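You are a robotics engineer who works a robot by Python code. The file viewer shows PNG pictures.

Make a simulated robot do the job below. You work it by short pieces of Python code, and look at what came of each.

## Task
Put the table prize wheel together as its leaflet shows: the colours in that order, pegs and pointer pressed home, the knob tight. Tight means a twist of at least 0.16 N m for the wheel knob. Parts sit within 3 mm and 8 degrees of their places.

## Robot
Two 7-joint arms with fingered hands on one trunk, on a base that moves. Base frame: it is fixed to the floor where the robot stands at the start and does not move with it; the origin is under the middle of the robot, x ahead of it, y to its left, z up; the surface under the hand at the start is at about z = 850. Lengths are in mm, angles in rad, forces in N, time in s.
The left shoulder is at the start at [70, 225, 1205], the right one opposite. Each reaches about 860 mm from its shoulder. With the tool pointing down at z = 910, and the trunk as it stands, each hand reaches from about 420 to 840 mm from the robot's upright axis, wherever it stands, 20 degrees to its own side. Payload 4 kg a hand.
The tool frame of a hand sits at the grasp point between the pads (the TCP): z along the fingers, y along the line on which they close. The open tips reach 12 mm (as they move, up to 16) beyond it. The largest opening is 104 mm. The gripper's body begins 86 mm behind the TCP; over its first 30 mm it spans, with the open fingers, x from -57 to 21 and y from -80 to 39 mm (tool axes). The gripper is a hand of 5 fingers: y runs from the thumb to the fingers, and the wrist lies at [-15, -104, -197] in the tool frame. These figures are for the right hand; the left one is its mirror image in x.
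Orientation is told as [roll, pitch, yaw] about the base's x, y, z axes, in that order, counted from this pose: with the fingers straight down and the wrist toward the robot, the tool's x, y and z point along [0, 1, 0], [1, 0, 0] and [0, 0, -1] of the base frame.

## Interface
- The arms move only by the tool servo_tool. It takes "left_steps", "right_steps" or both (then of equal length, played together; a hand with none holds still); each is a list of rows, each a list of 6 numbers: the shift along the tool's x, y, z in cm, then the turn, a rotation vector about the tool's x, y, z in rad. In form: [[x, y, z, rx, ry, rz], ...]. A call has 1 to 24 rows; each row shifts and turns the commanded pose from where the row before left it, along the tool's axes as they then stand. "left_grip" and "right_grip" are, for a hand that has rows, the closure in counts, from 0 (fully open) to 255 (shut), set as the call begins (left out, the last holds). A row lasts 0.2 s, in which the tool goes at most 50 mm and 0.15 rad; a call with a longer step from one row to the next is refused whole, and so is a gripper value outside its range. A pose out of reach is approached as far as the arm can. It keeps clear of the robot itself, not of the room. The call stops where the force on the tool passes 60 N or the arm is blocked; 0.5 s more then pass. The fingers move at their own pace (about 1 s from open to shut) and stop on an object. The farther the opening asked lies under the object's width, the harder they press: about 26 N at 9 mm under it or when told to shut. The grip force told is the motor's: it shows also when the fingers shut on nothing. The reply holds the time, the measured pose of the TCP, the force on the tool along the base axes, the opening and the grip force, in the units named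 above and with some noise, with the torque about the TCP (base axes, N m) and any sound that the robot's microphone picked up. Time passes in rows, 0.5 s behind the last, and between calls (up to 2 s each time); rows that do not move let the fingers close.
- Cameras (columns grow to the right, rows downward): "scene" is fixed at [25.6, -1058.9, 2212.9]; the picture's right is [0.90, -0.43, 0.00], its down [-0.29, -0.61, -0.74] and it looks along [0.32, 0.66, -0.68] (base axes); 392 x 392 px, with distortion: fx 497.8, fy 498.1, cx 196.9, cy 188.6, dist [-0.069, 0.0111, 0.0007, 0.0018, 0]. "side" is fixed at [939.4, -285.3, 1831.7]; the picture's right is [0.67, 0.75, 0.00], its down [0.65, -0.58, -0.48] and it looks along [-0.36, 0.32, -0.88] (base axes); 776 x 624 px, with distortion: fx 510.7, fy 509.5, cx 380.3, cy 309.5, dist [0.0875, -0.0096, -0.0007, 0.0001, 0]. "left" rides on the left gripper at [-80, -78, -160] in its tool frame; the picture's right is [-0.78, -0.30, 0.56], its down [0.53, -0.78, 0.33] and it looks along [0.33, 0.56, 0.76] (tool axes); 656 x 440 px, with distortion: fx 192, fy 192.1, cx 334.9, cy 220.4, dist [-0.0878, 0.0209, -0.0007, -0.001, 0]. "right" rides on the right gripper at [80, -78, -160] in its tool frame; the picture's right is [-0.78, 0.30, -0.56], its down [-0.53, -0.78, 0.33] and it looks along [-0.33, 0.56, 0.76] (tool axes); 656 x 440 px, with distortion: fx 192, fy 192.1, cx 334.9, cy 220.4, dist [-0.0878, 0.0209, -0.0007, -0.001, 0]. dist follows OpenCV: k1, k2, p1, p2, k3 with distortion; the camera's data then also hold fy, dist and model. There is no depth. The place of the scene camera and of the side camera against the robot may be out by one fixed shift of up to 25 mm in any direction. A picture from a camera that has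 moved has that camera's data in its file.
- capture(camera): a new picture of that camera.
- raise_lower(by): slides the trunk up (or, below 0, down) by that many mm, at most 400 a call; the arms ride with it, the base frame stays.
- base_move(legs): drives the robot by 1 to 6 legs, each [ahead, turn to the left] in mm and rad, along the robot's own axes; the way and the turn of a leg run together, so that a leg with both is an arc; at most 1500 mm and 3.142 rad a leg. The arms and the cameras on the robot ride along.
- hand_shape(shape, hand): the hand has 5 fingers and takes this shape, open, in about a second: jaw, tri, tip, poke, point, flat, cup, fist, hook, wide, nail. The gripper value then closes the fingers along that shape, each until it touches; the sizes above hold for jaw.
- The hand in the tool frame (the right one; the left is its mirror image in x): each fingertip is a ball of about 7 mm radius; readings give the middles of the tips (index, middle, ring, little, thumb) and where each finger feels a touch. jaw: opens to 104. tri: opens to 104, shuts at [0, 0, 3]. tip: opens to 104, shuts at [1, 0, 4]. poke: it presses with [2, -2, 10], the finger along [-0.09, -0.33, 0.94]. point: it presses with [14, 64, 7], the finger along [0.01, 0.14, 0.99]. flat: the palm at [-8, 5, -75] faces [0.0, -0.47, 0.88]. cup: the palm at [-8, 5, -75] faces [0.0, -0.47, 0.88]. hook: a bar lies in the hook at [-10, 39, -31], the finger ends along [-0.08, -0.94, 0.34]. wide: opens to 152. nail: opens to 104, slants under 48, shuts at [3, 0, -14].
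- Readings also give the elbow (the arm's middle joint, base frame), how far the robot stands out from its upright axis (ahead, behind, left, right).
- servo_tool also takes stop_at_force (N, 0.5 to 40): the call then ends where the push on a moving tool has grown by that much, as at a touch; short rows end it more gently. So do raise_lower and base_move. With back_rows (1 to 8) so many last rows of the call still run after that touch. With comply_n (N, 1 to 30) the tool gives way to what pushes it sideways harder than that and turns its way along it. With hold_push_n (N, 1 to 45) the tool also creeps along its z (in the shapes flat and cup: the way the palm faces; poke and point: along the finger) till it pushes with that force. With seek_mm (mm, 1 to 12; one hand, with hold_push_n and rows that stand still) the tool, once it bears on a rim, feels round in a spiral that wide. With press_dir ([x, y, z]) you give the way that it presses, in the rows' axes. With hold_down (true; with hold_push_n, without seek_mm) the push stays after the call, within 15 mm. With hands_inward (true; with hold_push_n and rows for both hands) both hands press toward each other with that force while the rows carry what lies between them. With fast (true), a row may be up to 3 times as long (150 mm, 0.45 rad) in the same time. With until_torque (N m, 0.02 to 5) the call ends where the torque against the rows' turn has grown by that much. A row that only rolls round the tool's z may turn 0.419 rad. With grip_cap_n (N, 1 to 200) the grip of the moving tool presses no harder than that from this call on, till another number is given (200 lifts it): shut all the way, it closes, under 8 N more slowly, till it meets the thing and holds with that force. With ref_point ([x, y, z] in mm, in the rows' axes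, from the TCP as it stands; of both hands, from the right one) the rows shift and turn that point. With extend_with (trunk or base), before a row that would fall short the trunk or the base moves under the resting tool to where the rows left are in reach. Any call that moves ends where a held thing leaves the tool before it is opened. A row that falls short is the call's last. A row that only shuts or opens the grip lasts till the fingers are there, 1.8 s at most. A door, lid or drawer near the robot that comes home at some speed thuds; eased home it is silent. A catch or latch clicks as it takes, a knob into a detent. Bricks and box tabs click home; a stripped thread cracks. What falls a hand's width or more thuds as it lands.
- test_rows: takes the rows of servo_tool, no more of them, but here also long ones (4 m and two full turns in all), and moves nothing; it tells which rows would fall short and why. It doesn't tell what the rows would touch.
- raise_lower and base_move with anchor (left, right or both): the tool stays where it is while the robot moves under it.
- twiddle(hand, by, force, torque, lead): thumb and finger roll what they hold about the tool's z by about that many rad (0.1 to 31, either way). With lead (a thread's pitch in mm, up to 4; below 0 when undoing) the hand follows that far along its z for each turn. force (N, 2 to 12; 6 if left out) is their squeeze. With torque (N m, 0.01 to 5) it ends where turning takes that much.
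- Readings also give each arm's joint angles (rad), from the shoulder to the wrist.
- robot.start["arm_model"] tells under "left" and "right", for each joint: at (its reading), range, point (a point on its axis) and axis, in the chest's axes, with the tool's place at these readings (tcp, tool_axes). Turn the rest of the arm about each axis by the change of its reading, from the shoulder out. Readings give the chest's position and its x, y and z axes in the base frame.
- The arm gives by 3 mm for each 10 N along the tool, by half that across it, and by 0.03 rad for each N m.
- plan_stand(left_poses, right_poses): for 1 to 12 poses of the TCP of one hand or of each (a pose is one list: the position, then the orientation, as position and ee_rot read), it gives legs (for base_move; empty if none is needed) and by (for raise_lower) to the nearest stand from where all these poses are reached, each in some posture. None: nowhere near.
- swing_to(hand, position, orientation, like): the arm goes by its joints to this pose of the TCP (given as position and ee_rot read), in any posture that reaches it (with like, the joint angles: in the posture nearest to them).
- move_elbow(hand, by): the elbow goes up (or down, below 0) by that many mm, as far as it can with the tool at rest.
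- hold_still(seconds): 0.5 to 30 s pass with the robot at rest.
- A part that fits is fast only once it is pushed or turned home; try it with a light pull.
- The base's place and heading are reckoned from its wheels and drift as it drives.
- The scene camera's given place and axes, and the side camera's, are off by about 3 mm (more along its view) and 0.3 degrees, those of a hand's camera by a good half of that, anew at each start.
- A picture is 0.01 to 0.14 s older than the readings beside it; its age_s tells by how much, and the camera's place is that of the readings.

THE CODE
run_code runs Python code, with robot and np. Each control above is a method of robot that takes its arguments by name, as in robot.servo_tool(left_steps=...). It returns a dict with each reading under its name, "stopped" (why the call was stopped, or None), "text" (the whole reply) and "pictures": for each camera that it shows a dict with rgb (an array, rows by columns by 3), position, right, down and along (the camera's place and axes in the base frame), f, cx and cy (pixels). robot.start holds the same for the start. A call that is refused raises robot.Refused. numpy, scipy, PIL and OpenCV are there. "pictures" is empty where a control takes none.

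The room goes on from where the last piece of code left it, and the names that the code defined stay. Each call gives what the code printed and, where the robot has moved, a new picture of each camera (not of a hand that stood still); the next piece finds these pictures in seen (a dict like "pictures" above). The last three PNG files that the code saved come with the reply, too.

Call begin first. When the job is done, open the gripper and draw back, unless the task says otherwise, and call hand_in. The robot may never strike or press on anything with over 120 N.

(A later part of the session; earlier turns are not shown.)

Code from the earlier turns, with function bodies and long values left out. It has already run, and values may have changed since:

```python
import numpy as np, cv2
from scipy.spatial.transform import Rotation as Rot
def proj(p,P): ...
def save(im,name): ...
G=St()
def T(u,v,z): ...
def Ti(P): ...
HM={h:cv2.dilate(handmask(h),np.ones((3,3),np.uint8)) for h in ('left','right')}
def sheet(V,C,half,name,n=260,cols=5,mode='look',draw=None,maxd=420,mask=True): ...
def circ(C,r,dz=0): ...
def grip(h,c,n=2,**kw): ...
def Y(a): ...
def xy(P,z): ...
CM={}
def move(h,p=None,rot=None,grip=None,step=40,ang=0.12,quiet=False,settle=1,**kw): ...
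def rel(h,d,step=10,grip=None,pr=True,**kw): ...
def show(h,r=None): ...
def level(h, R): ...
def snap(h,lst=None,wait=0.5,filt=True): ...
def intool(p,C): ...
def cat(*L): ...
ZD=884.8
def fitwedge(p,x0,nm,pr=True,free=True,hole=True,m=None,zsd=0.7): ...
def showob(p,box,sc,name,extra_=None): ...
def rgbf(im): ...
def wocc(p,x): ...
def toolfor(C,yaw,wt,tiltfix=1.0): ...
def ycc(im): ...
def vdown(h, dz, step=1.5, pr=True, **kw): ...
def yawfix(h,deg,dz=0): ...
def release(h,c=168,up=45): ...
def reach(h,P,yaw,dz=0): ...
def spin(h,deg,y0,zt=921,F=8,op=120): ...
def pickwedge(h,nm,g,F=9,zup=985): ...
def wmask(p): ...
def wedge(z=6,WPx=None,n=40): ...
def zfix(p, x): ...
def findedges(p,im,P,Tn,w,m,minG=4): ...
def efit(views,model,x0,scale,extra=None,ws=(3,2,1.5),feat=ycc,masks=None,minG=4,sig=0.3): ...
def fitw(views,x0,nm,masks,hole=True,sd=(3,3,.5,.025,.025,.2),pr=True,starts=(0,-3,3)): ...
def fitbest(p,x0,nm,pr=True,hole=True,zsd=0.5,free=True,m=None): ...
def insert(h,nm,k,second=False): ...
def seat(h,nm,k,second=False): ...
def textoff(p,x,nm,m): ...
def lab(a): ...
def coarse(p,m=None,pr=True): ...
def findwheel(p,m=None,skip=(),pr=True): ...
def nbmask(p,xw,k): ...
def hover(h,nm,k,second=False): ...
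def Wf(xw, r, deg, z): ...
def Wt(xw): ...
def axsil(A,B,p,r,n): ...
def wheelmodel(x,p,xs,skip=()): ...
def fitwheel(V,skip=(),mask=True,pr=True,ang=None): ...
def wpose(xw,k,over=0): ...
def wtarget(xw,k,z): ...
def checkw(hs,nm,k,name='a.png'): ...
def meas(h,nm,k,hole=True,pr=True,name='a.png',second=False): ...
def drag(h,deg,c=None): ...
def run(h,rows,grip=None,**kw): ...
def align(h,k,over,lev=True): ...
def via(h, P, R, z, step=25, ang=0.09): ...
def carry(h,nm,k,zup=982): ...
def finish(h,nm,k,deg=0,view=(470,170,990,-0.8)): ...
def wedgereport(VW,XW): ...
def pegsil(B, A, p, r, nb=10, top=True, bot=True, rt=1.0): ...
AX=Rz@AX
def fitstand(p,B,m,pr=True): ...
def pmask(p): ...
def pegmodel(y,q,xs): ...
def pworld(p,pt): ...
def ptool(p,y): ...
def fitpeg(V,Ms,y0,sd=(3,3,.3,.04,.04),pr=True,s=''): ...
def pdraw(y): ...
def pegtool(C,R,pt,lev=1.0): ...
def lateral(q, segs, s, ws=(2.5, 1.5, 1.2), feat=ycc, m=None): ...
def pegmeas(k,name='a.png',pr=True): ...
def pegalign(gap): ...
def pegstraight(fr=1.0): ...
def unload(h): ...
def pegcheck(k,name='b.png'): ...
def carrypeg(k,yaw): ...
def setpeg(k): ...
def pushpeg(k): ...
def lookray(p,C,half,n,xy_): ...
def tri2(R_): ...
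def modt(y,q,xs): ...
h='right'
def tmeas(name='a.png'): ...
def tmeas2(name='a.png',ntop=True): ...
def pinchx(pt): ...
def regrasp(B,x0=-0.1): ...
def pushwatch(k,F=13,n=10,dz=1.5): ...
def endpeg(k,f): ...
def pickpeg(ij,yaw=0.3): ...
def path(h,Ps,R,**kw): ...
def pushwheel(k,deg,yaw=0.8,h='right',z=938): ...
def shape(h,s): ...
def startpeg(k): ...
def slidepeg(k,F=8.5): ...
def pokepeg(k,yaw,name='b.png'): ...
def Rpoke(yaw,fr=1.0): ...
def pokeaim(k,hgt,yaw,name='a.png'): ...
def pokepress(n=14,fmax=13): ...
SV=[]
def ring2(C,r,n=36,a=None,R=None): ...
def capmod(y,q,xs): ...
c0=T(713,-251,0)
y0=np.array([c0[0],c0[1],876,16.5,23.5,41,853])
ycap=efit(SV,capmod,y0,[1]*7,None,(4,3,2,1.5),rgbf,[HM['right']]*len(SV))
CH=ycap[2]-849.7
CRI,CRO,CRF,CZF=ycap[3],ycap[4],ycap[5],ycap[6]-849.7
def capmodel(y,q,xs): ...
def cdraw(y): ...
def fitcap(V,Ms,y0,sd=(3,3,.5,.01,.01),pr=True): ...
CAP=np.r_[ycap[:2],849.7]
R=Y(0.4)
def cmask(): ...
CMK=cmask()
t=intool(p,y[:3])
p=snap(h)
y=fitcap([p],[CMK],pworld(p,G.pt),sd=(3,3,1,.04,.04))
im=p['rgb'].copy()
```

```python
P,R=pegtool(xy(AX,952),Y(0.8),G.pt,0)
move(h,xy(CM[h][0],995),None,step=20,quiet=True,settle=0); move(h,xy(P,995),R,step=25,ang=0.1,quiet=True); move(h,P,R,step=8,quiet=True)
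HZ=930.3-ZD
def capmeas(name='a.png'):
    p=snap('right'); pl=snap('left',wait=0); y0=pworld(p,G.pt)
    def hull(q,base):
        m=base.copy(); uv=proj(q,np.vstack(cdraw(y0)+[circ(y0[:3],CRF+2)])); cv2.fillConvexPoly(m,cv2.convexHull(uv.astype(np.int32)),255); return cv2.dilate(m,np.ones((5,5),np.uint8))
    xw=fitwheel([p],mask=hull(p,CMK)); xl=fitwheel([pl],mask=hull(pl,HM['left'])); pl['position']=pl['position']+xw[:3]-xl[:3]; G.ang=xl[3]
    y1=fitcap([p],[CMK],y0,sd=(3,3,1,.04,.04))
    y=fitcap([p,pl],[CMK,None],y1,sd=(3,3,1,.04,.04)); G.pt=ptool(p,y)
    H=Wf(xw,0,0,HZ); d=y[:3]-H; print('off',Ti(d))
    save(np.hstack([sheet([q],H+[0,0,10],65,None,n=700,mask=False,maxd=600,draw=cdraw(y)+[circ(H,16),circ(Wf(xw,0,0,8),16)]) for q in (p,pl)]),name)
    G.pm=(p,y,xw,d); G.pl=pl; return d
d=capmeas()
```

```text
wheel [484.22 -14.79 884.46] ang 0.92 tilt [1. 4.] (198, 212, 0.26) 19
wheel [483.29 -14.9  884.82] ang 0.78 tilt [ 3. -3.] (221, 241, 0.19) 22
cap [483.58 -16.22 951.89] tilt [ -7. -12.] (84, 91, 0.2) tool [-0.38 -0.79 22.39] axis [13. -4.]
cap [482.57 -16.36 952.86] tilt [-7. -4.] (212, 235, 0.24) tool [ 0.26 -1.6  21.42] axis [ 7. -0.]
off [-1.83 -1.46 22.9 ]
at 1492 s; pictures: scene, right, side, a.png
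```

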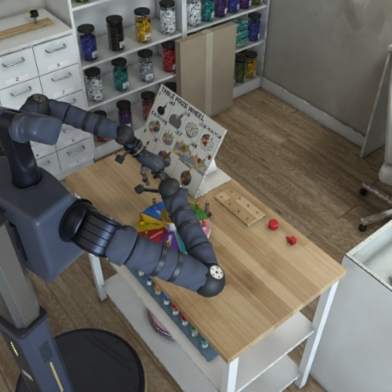

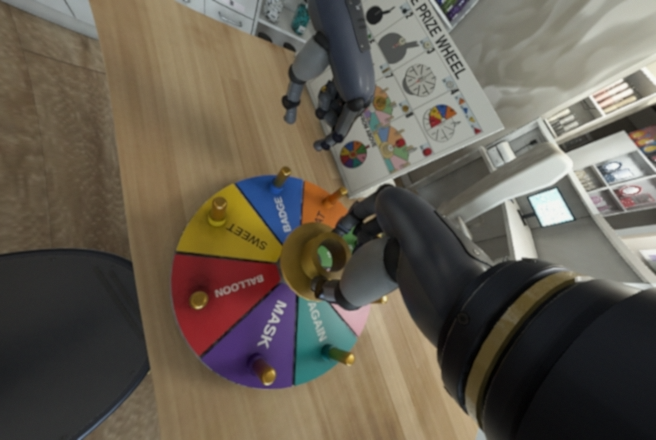

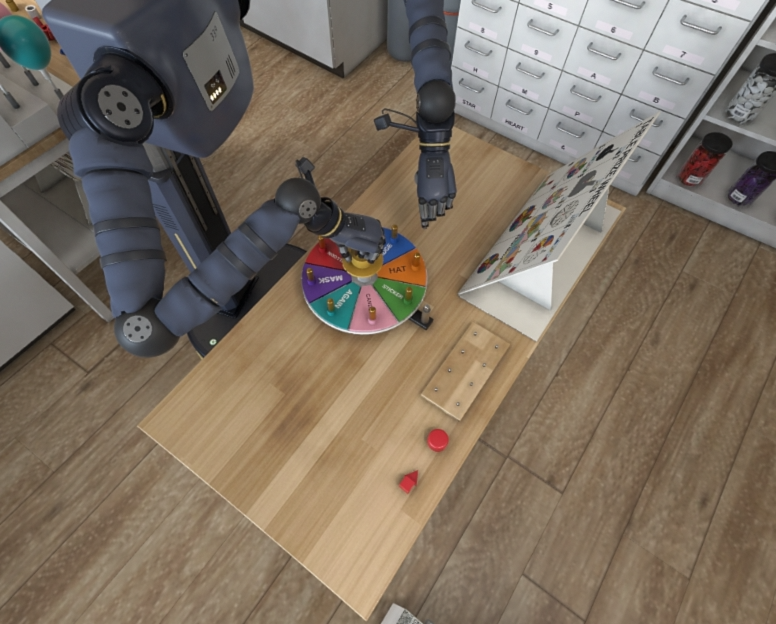

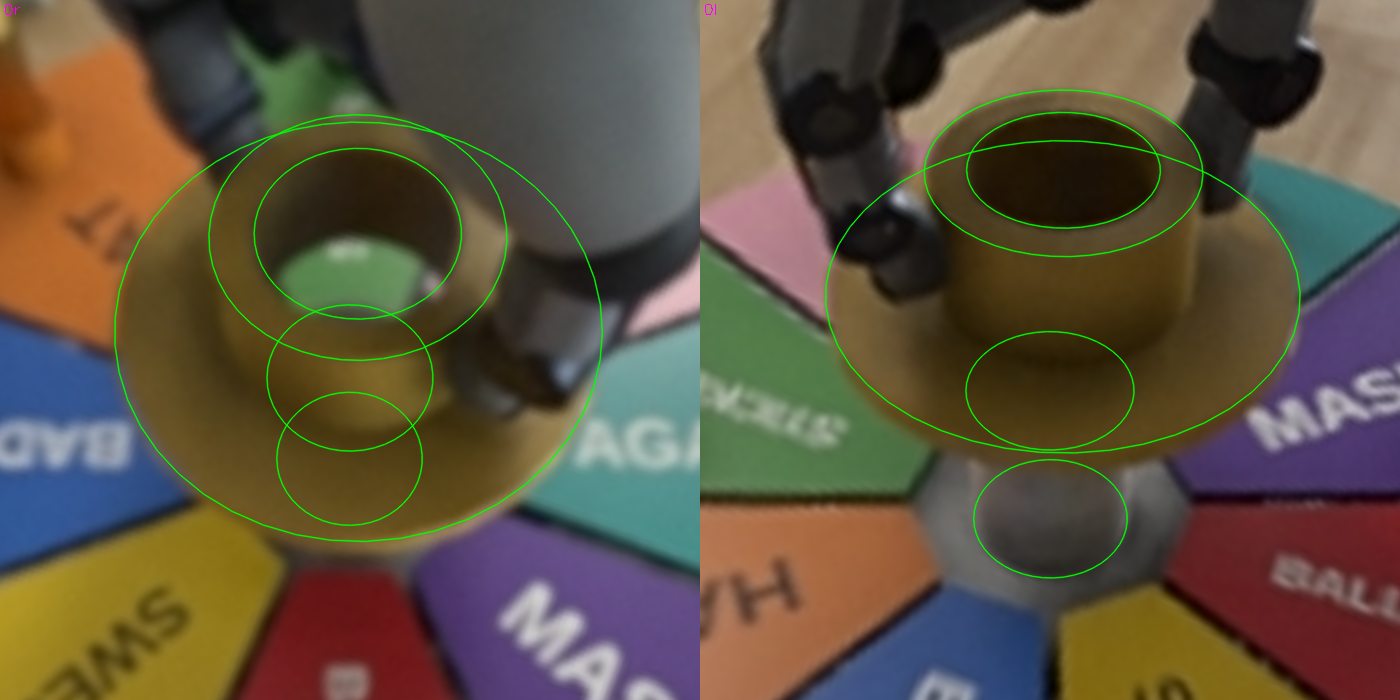

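```python
def capmodel(y,q,xs):
    R=Rot.from_rotvec([y[3],y[4],0]).as_matrix(); B=y[:3]; n=R[:,2]
    f=(xs[:3]-q['position'])*[1,1,0]; a0=np.arctan2(f[1],f[0])
    return cat(ring2(B+n*CH,CRI,40,R=R),ring2(B+n*CH,CRO,40,R=R),ring2(B+n*CZF,CRF,a=a0+np.r_[np.linspace(-1.6,-0.8,12),np.linspace(0.8,1.6,12)],R=R),ring2(B+n*0.3,CRF,a=a0+np.pi+np.linspace(-1.3,1.3,36),R=R))
d=capmeas('b.png'); rel(h,-d+[0,0,3.5],pr=False); d=capmeas()
```

```text
wheel [484.24 -14.78 884.44] ang 0.92 tilt [2. 4.] (206, 212, 0.27) 19
wheel [483.3  -14.92 884.74] ang 0.77 tilt [ 3. -3.] (218, 240, 0.18) 22
cap [481.91 -16.71 953.68] tilt [-19. -10.] (89, 96, 0.23) tool [ 0.5  -2.32 20.6 ] axis [18.  7.]
cap [482.42 -16.44 952.78] tilt [-11.  -7.] (227, 236, 0.24) tool [ 0.32 -1.76 21.5 ] axis [11.  2.]
off [-2.   -1.54 22.84]
wheel [484.5  -14.51 884.68] ang 1.02 tilt [1. 2.] (210, 220, 0.19) 19
wheel [483.25 -14.92 884.75] ang 0.80 tilt [ 3. -3.] (218, 255, 0.18) 20
cap [483.39 -14.98 933.91] tilt [-13.  11.] (93, 97, 0.24) tool [ 1.42 -2.3  20.72] axis [-2. 12.]
cap [484.11 -14.77 933.2 ] tilt [-5.  1.] (226, 236, 0.24) tool [ 1.04 -1.64 21.43] axis [2. 1.]
off [-0.46 -0.2   3.01]
at 1494 s; pictures: scene, right, side, b.png, a.png
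```

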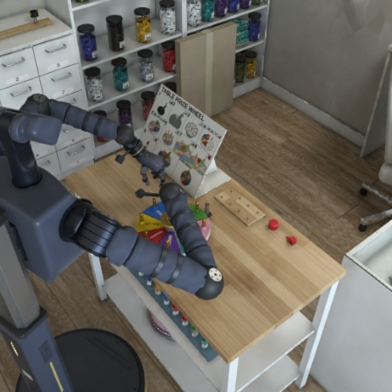

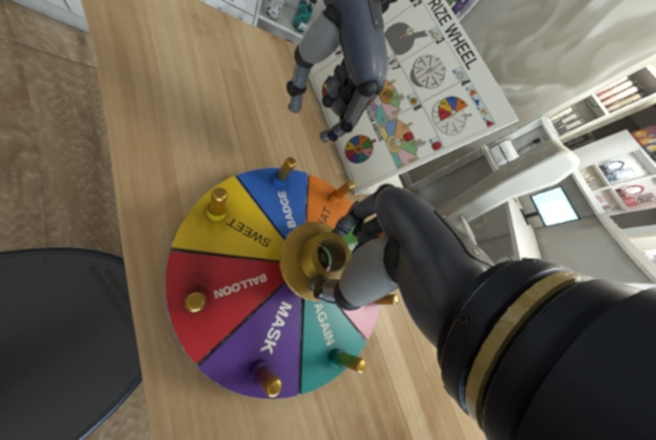

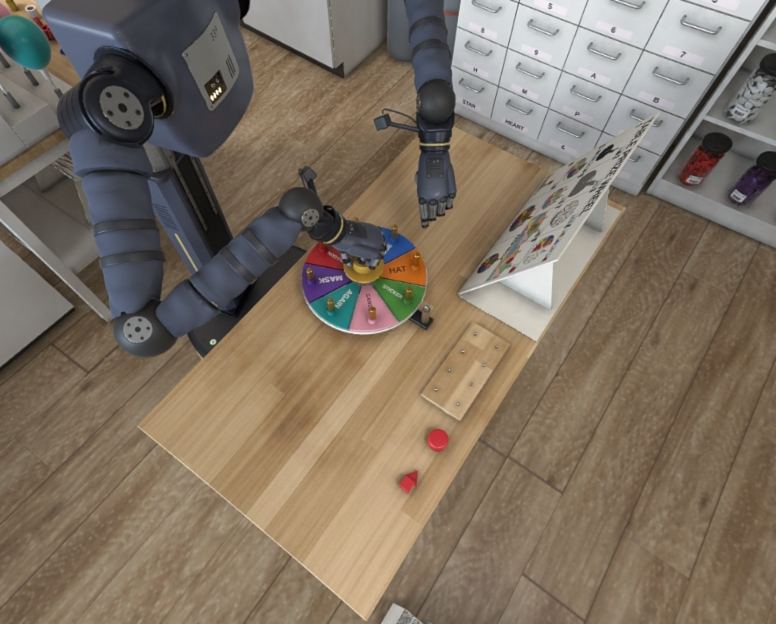

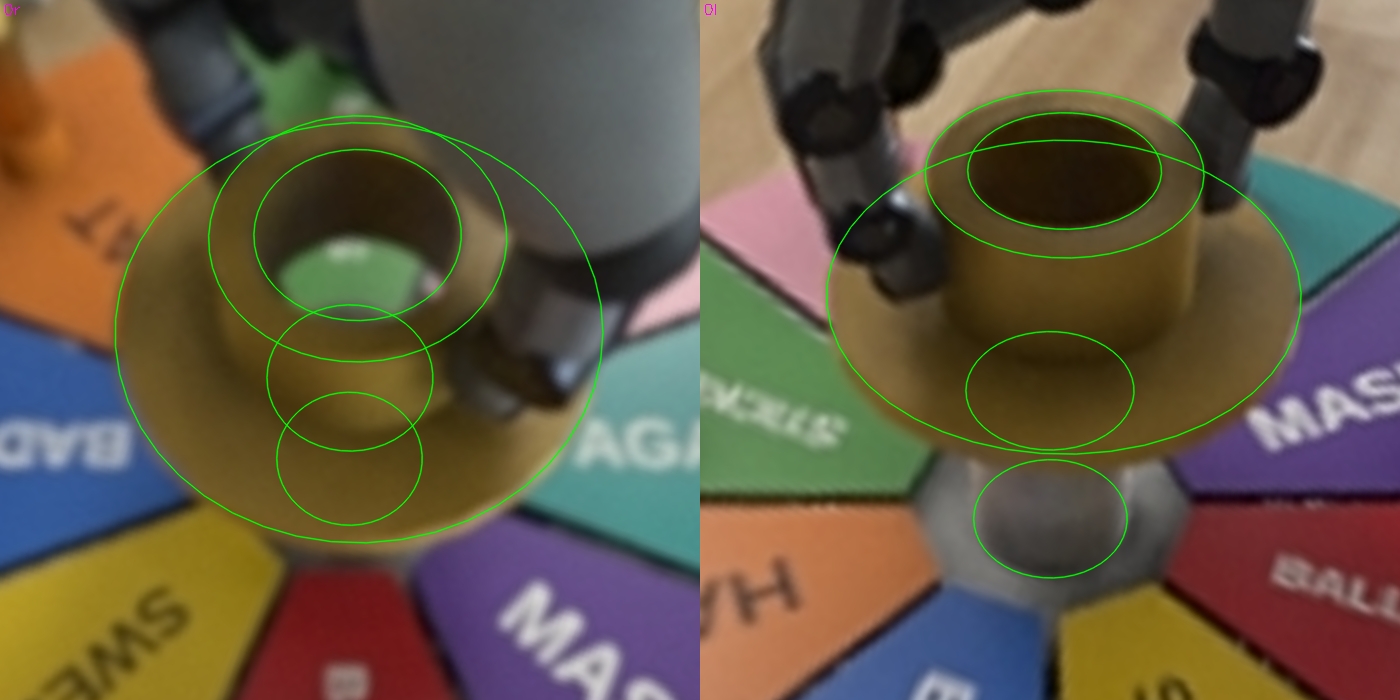

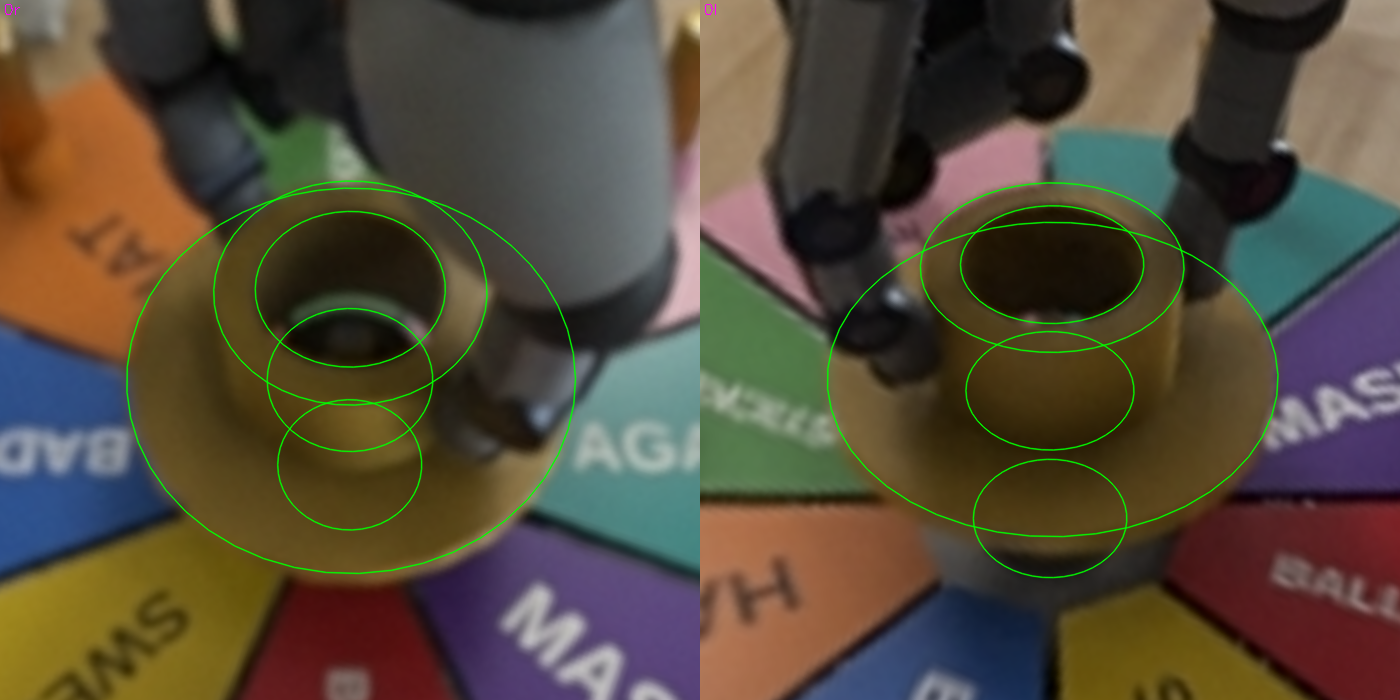

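```python
rel(h,np.r_[-d[:2]*0.6,0],pr=False); r=vdown(h,10,1.0,stop_at_force=2.5); d=capmeas()
if not r['stopped'] and d[2]<-4:
    r=vdown(h,d[2]+(930.3-898.8)+1.5,1.5,stop_at_force=3); d=capmeas('b.png')
```

```text
right uvz [486.  -12.8 945.2] cmd [486.4 -14.  944.8] rot [0.0, 0.004, 0.806] F [0.4, 0.8, 0.5] T [0.01, 0.02, -0.02] w 38.1 gf 8.5 stop: None
   >> right_touch: [[-1.6, 21.1, 4.2], -, -, -, [-0.5, -24.1, 3.3]]
wheel [484.44 -15.47 884.31] ang 0.92 tilt [-0.  3.] (214, 224, 0.22) 20
wheel [483.28 -14.83 884.81] ang 0.80 tilt [ 3. -3.] (226, 255, 0.18) 20
cap [483.72 -14.85 923.92] tilt [-15.   8.] (92, 97, 0.16) tool [ 1.2  -2.27 20.86] axis [ 1. 13.]
cap [484.28 -14.64 923.2 ] tilt [-8.  3.] (228, 237, 0.25) tool [ 0.94 -1.72 21.58] axis [2. 5.]
off [-0.3   0.84 -6.61]
right uvz [486.5 -14.1 919.6] cmd [486.2 -14.  919.6] rot [0.0, 0.003, 0.806] F [-0.6, 0.3, 1.0] T [0.0, -0.01, 0.01] w 38.1 gf 8.0 stop: stopped in row 18 (right hand): the force on the tool changed by as much as was asked; the commanded pose now lies on the row's line, as far along as the tool got
   >> right_touch: [[0.1, 20.4, 4.5], -, -, -, [-0.5, -24.1, 3.6]]
wheel [483.92 -15.25 884.26] ang 0.89 tilt [-1.  6.] (204, 217, 0.25) 20
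wheel [483.49 -14.93 884.75] ang 0.79 tilt [ 2. -3.] (223, 255, 0.19) 22
cap [484.86 -15.13 898.89] tilt [2. 6.] (91, 93, 0.5) tool [ 0.15 -1.5  21.21] axis [-6. -3.]
cap [484.59 -15.63 900.13] tilt [31.  4.] (210, 228, 0.39) tool [-0.   -2.05 19.97] axis [-19. -28.]
off [  0.41  -0.34 -29.63]
at 1502 s; pictures: scene, right, side, a.png, b.png
```

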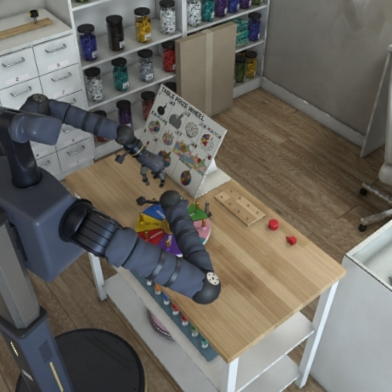

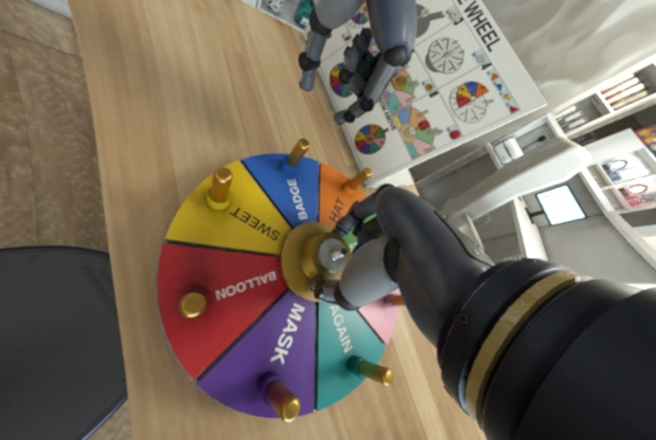

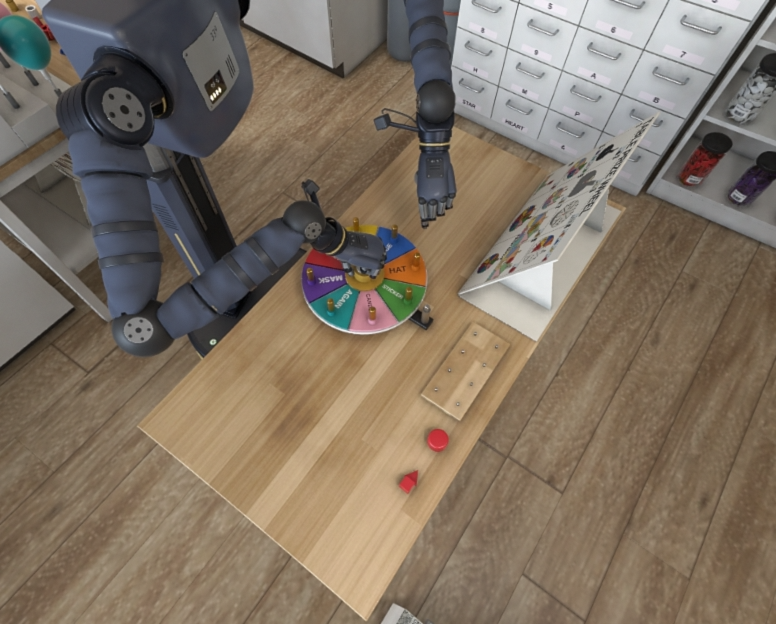

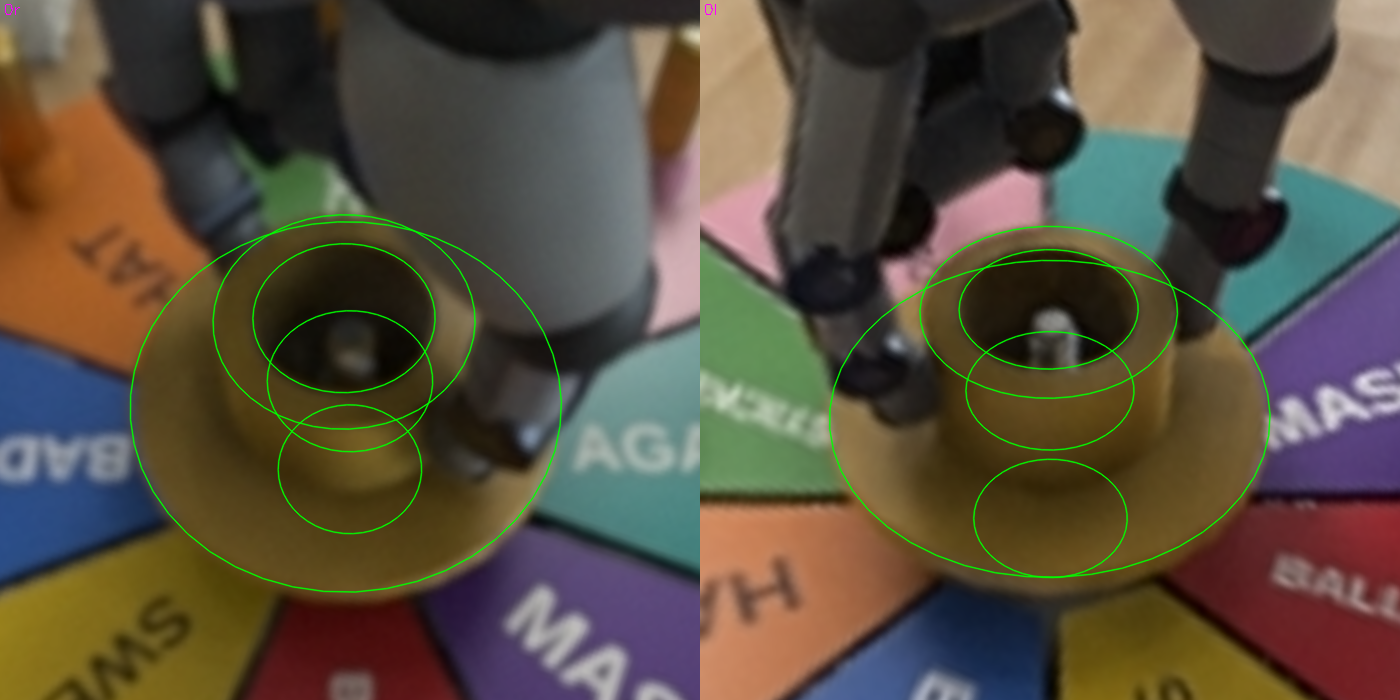

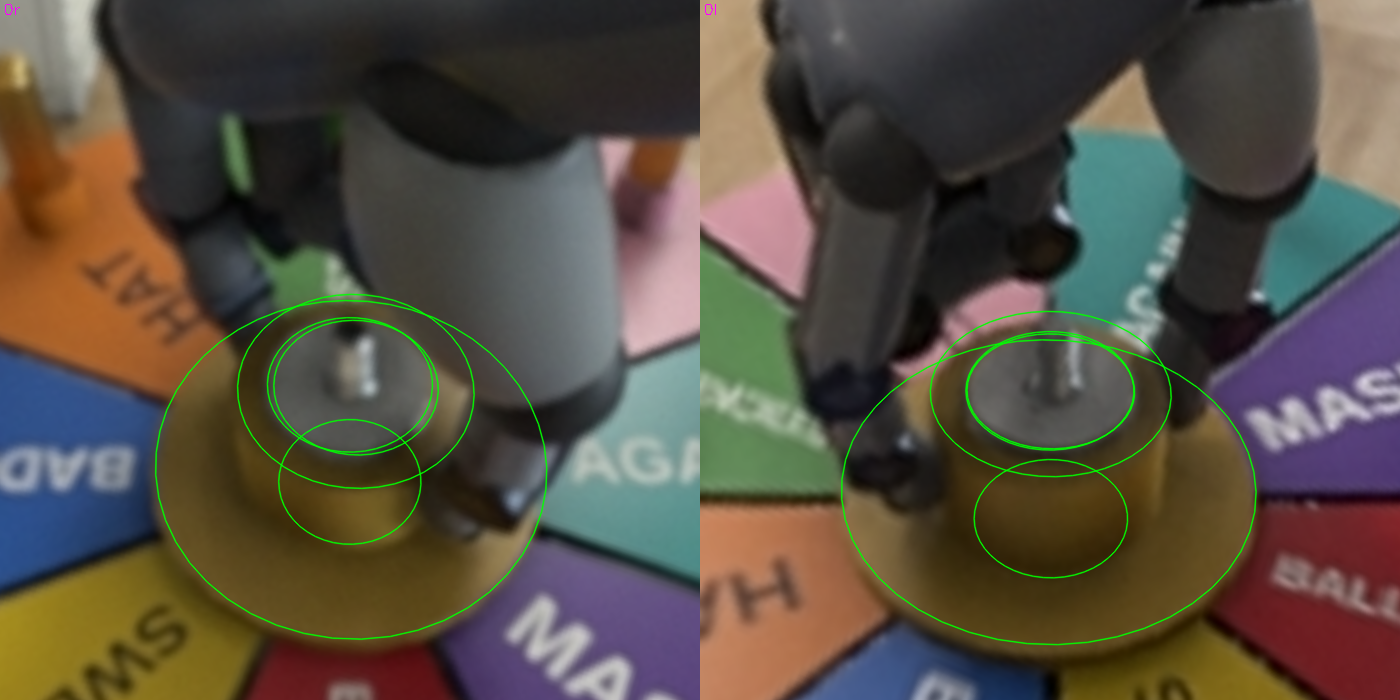

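```python
grip(h,95,4); vdown(h,-70,8,pr=False); move(h,T(600,-150,1000),Y(0.7),quiet=True)
p=snap(h); pl=snap('left'); 
def capmask(q,base):
    m=base.copy(); uv=proj(q,np.vstack([circ(xy(AX,z),r) for z,r in ((898,44),(903,44),(928,25),(955,20))])); cv2.fillConvexPoly(m,cv2.convexHull(uv.astype(np.int32)),255); return m
xw=fitwheel([p],mask=capmask(p,HM[h])); xl=fitwheel([pl],mask=capmask(pl,HM['left'])); pl['position']=pl['position']+xw[:3]-xl[:3]
ys=np.r_[Wf(xw,0,0,14),0,0]
save(np.hstack([sheet([q],xy(AX,915),60,None,n=600,mask=False,maxd=600,draw=cdraw(ys)) for q in (p,pl)]),'a.png')
def knobmod(y,q,xs,geo=None):
    # y: foot centre (3), tilt (2); geo: radius, height, fillet
    r,H,fl=geo if geo is not None else KG
    R=Rot.from_rotvec([y[3],y[4],0]).as_matrix(); B=y[:3]; n=R[:,2]
    v=xs[:3]+[0,0,H/2]-q['position']; v/=np.linalg.norm(v); a0=np.arctan2(v[1],v[0]); out=[]
    for sgn,zc,A_ in ((1,H-fl,a0+np.linspace(-1.45,1.45,30)),(-1,fl*0.5,a0+np.pi+np.linspace(-1.45,1.45,30))):
        f_=fl if sgn>0 else fl*0.5
        e=np.c_[np.cos(A_),np.sin(A_),0*A_]@R.T; c=B+n*zc+e*(r-f_); w=c-q['position']; w/=np.linalg.norm(w,axis=1,keepdims=True)
        tn=np.cross(n,e); nn=np.cross(tn,w); nn/=np.linalg.norm(nn,axis=1,keepdims=True); nn*=np.sign((nn*(e+sgn*n)).sum(1))[:,None]
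        out.append((c+nn*f_,tn))
    out.append(axsil(B+n*fl,B+n*(H-fl),q,r,6))
    return cat(*out)
c0=T(799,-208,849.7); y0=np.array([c0[0],c0[1],18,20])
yk=efit(SV,lambda y,q,xs:knobmod(np.r_[y[:2],849.7,0,0],q,np.r_[xs[:2],849.7],(y[2],y[3],2.5)),y0,[1]*4,None,(3,2,1.5),ycc,[HM['right']]*6); print(Ti(np.r_[yk[:2],0]),yk[2:],G.fit)
KG=(yk[2],yk[3],2.5); KN=np.r_[yk[:2],849.7]
sheet(SV,KN+[0,0,10],30,'b.png',n=400,cols=3,mask=False,draw=[circ(KN,KG[0]),circ(KN,KG[0],KG[1])])
```

```text
wheel [483.12 -15.93 884.2 ] ang 1.00 tilt [-7.  2.] (205, 208, 0.33) 29
wheel [483.38 -14.82 884.89] ang 0.75 tilt [ 3. -2.] (247, 257, 0.18) 26
[ 801.37 -208.89    0.  ] [18.95 21.83] (395, 404, 0.23)
at 1508 s; pictures: scene, right, side, a.png, b.png
```

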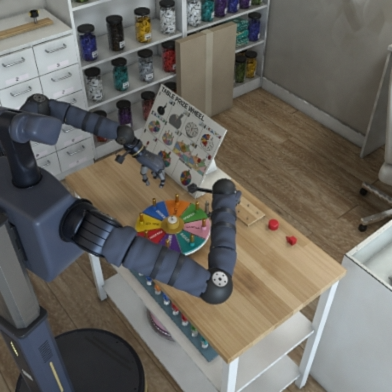

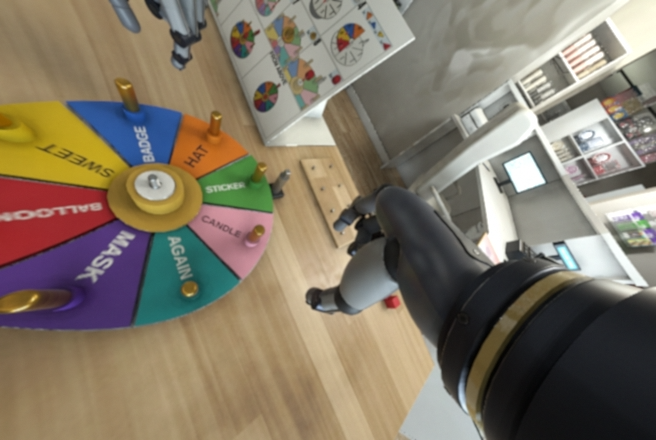

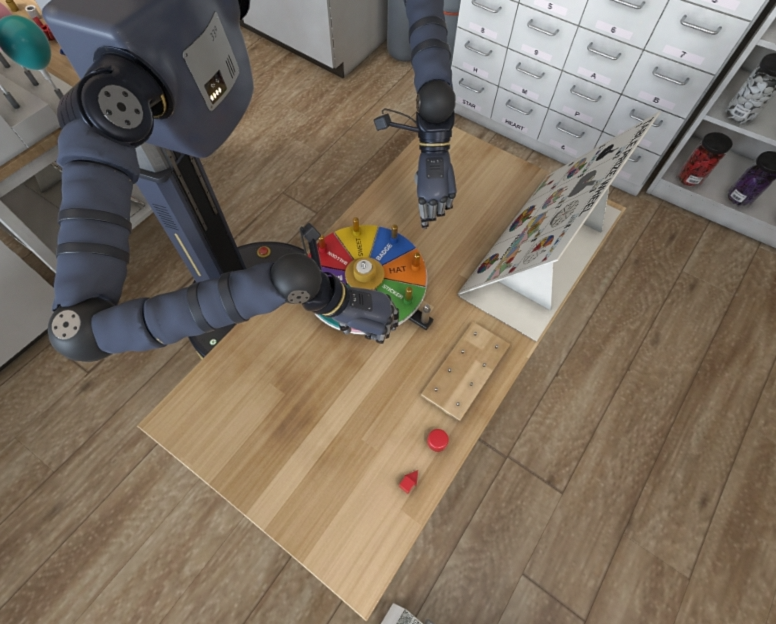

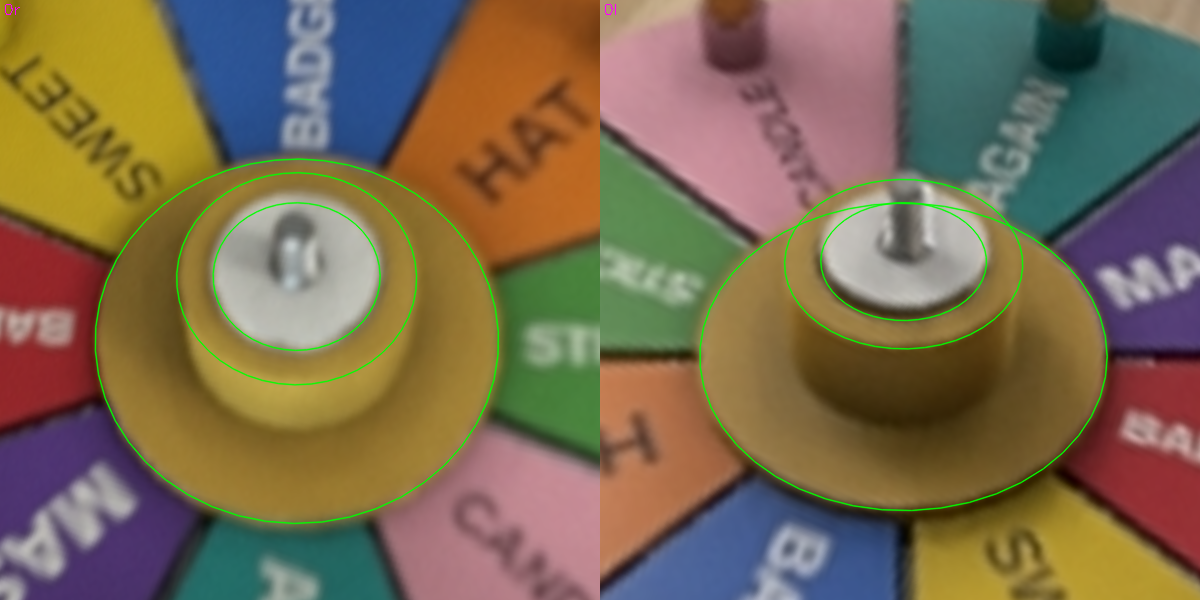

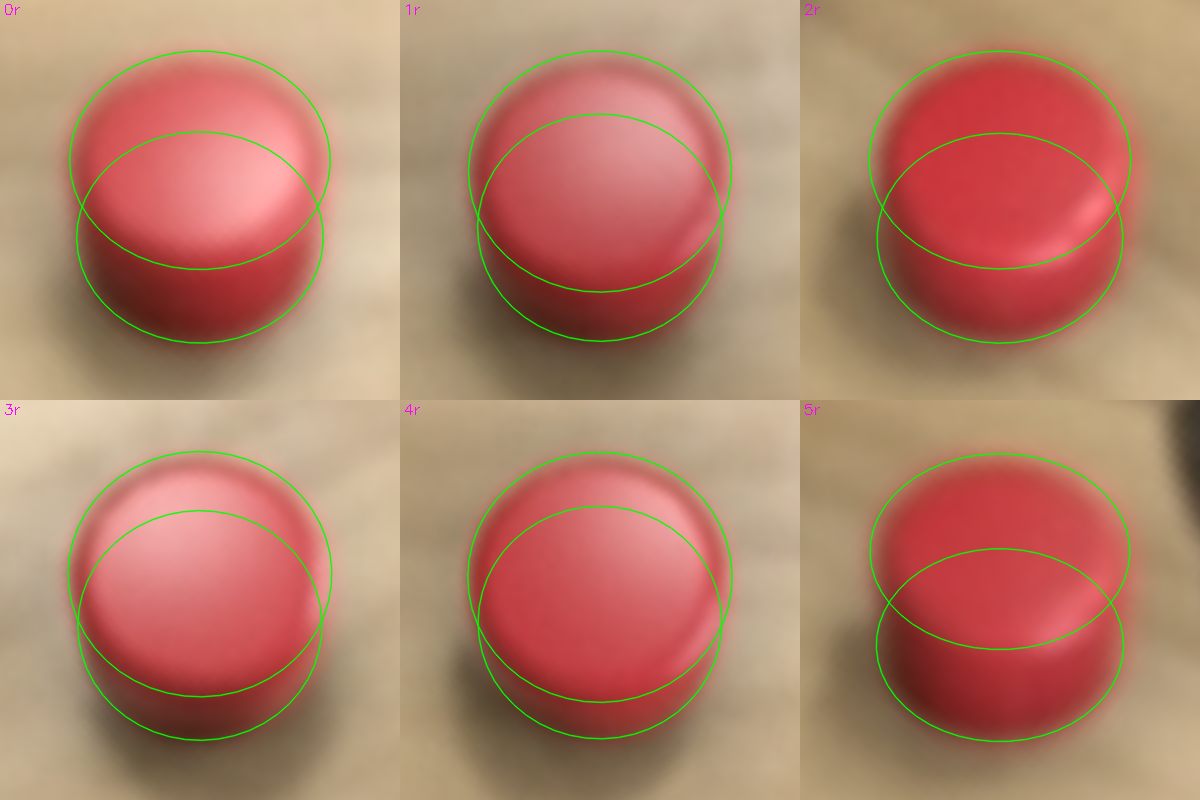

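```python
def kdraw(y):
    R=Rot.from_rotvec([y[3],y[4],0]).as_matrix(); a=np.linspace(0,2*np.pi,49)
    return [ring2(y[:3],KG[0],a=a,R=R)[0],ring2(y[:3]+R[:,2]*KG[1],KG[0],a=a,R=R)[0]]
def fitknob(V,Ms,y0,sd=(3,3,.3,.01,.01),pr=True):
    y0=np.array(y0,float); y=efit(V,knobmod,y0,[1,1,1,.01,.01],lambda y:(y-y0)/np.array(sd),(3,2,1.5),ycc,Ms); pt=ptool(V[0],y)
    if pr: print('knob',Ti(y[:3]),'tilt',(y[3:]*1000).round(0),G.fit,'tool',pt[0],'axis',(pt[1][:2]*1000).round(0))
    return y
move('left',T(520,190,960),Y(-0.8),quiet=True)
R=Y(0.6); move(h,xy(KN,985),R,grip=112,quiet=True); move(h,xy(KN,920),R,step=20,quiet=True); level(h,R); move(h,xy(KN,893),R,step=8,quiet=True)
p=snap(h); y=fitknob([p],[CMK],np.r_[KN,0,0])
move(h,xy(CM[h][0]+(y[:3]-p['tp'])*0.8,866.2),None,step=5,quiet=True,stop_at_force=4); show(h)
for i in range(3):
    p=snap(h); y=fitknob([p],[CMK],y); t=intool(p,y[:3])
    if abs(t[0]-0.4)<0.4 and abs(t[1])<0.8: break
    rel(h,p['tR']@[(t[0]-0.4)*0.85,t[1]*0.7,0],pr=False)
G.pt=ptool(p,y); sheet([p],KN+[0,0,10],45,'b.png',n=600,mask=False,draw=kdraw(y))
grip(h,255,6,grip_cap_n=5.5); show(h); grip(h,255,1,grip_cap_n=8); show(h)
vdown(h,-25,4); p=snap(h); y=fitknob([p],[CMK],pworld(p,G.pt),sd=(3,3,1,.04,.04)); G.pt=ptool(p,y)
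sheet([p],y[:3]+[0,0,10],45,'a.png',n=600,mask=False,draw=kdraw(y))
```

```text
knob [ 800.4  -209.49  849.67] tilt [ 1. -1.] (72, 72, 0.13) tool [ 0.06 -1.8  43.42] axis [1. 2.]
right uvz [ 801.8 -208.2  865.6] cmd [ 800.8 -209.2  866.1] rot [0.001, -0.003, 0.605] F [0.0, 1.2, 0.3] T [0.02, -0.02, -0.02] w 57.7 gf 0.0 stop: None
knob [ 800.5  -209.56  849.68] tilt [ 1. -2.] (52, 52, 0.25) tool [-0.17 -0.56 16.47] axis [2. 1.]
knob [ 800.45 -209.76  849.69] tilt [ 2. -3.] (52, 52, 0.13) tool [ 0.12 -0.51 16.42] axis [ 2. -0.]
right uvz [ 800.3 -208.7  865.5] cmd [ 800.9 -209.6  866.1] rot [0.001, -0.003, 0.605] F [-0.1, -0.03, 0.12] T [0.01, -0.02, 0.02] w 28.4 gf 5.1 stop: None
   >> right_touch: [[0.3, 16.5, 3.8], -, -, -, [-0.8, -20.2, 1.1]]
right uvz [ 800.3 -208.6  865.5] cmd [ 800.9 -209.6  866.1] rot [0.001, -0.003, 0.605] F [0.12, 0.3, 0.08] T [-0.01, -0.01, 0.0] w 27.8 gf 7.9 stop: None
   >> right_touch: [[0.1, 16.2, 4.5], -, -, -, [0.4, -20.3, 0.6]]
right uvz [ 801.2 -208.5  890.7] cmd [ 800.9 -209.5  891.1] rot [-0.001, -0.003, 0.605] F [-0.4, 0.4, -0.7] T [-0.02, 0.0, -0.03] w 27.8 gf 8.2 stop: None
   >> right_touch: [[0.2, 15.3, 4.3], -, -, -, [-0.1, -19.6, 1.1]]
knob [ 799.31 -210.64  875.04] tilt [-7. -8.] (50, 54, 0.12) tool [-0.19 -2.06 16.07] axis [11.  3.]
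at 1523 s; pictures: scene, right, left, side, b.png, a.png
```

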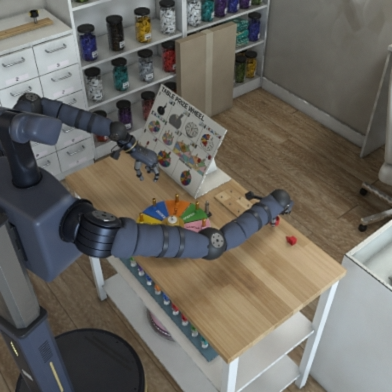

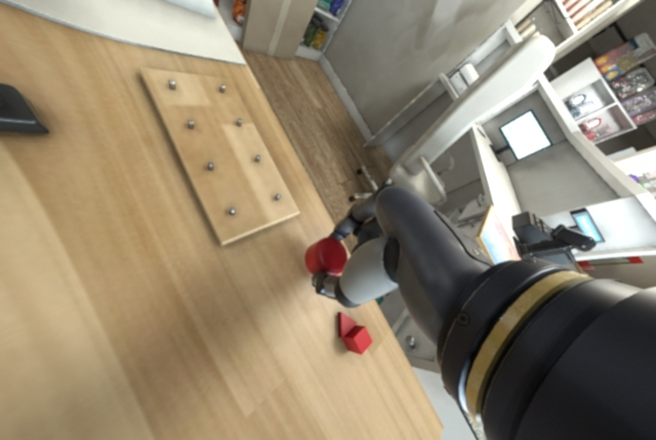

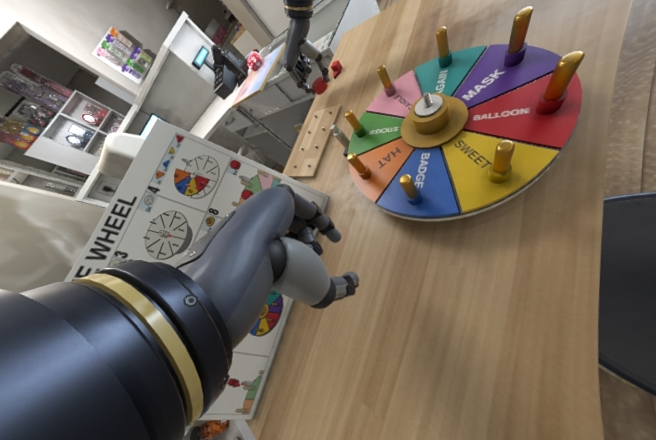

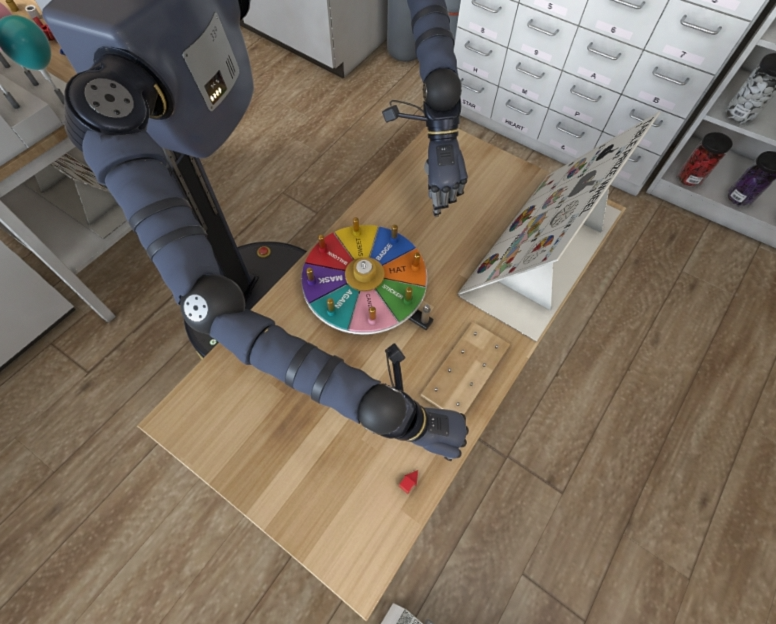

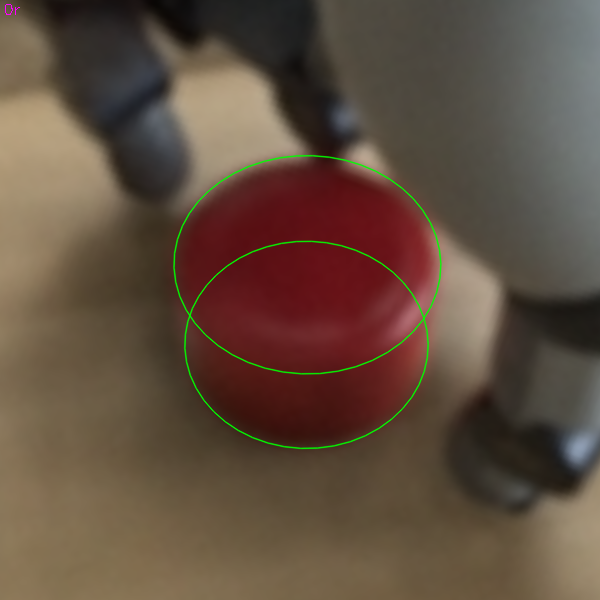

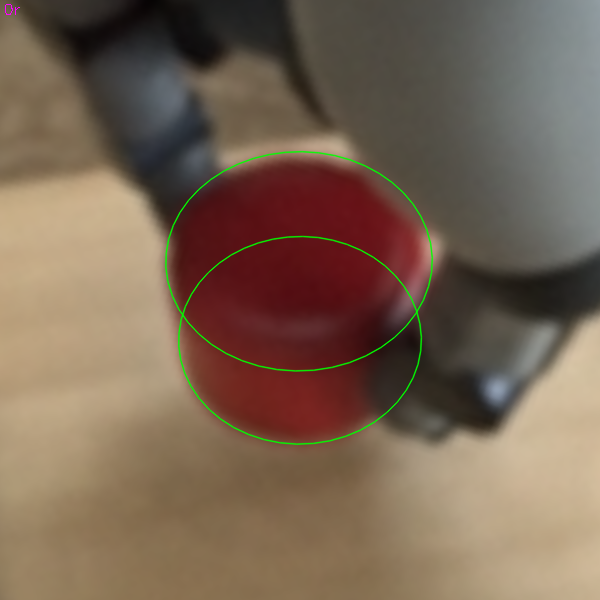

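```python
P,R=pegtool(xy(AX,957),Y(1.45),G.pt,0)
move(h,xy(CM[h][0],995),None,step=20,quiet=True,settle=0); move(h,xy(P,995),R,step=25,ang=0.1,quiet=True); move(h,P,R,step=8,quiet=True); show(h)
def knobmeas(name='a.png',pr=True):
    p=snap('right'); pl=snap('left',wait=0); y0=pworld(p,G.pt)
    def hull(q,base):
        m=capmask(q,base); uv=proj(q,np.vstack(kdraw(y0))); cv2.fillConvexPoly(m,cv2.convexHull(uv.astype(np.int32)),255); return cv2.dilate(m,np.ones((5,5),np.uint8))
    xw=fitwheel([p],mask=hull(p,CMK),pr=pr); xl=fitwheel([pl],mask=hull(pl,HM['left']),pr=pr); pl['position']=pl['position']+xw[:3]-xl[:3]; G.ang=xl[3]
    y1=fitknob([p],[CMK],y0,sd=(3,3,.5,.04,.04),pr=pr)
    y=fitknob([p,pl],[CMK,None],y1,sd=(3,3,1.5,.04,.04)); G.pt=ptool(p,y)
    H=xw[:3]+[0,0,945.2-ZD]; d=y[:3]-H; print('off',Ti(d),'own',Ti(y1[:3]-H))
    save(np.hstack([sheet([q],H+[0,0,3],40,None,n=600,mask=False,maxd=600,draw=kdraw(y)+[circ(H,4),circ(H-[0,0,14.9],16)]) for q in (p,pl)]),name)
    G.pm=(p,y,xw,d); G.pl=pl; return d
d=knobmeas()
```

```text
right uvz [484.6 -14.3 973.6] cmd [484.2 -13.8 973.3] rot [0.001, 0.0, 1.454] F [0.5, -0.3, -0.4] T [0.0, -0.01, -0.04] w 27.7 gf 8.2 stop: None
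   >> right_touch: [[0.0, 16.1, 3.9], -, -, -, [0.4, -18.5, 0.8]]
wheel [484.38 -14.78 884.48] ang 0.68 tilt [-10.   3.] (207, 213, 0.18) 20
wheel [484.04 -15.1  885.05] ang 0.84 tilt [ 3. -1.] (255, 267, 0.18) 22
knob [483.52 -15.8  957.31] tilt [ -2. -30.] (48, 53, 0.19) tool [ 0.09 -2.02 16.  ] axis [31.  5.]
knob [483.47 -16.39 957.61] tilt [-43. -54.] (111, 126, 0.27) tool [ 0.08 -2.61 15.7 ] axis [50. 49.]
off [-0.91 -1.61 12.74] own [-0.86 -1.02 12.43]
at 1530 s; pictures: scene, right, side, a.png
```

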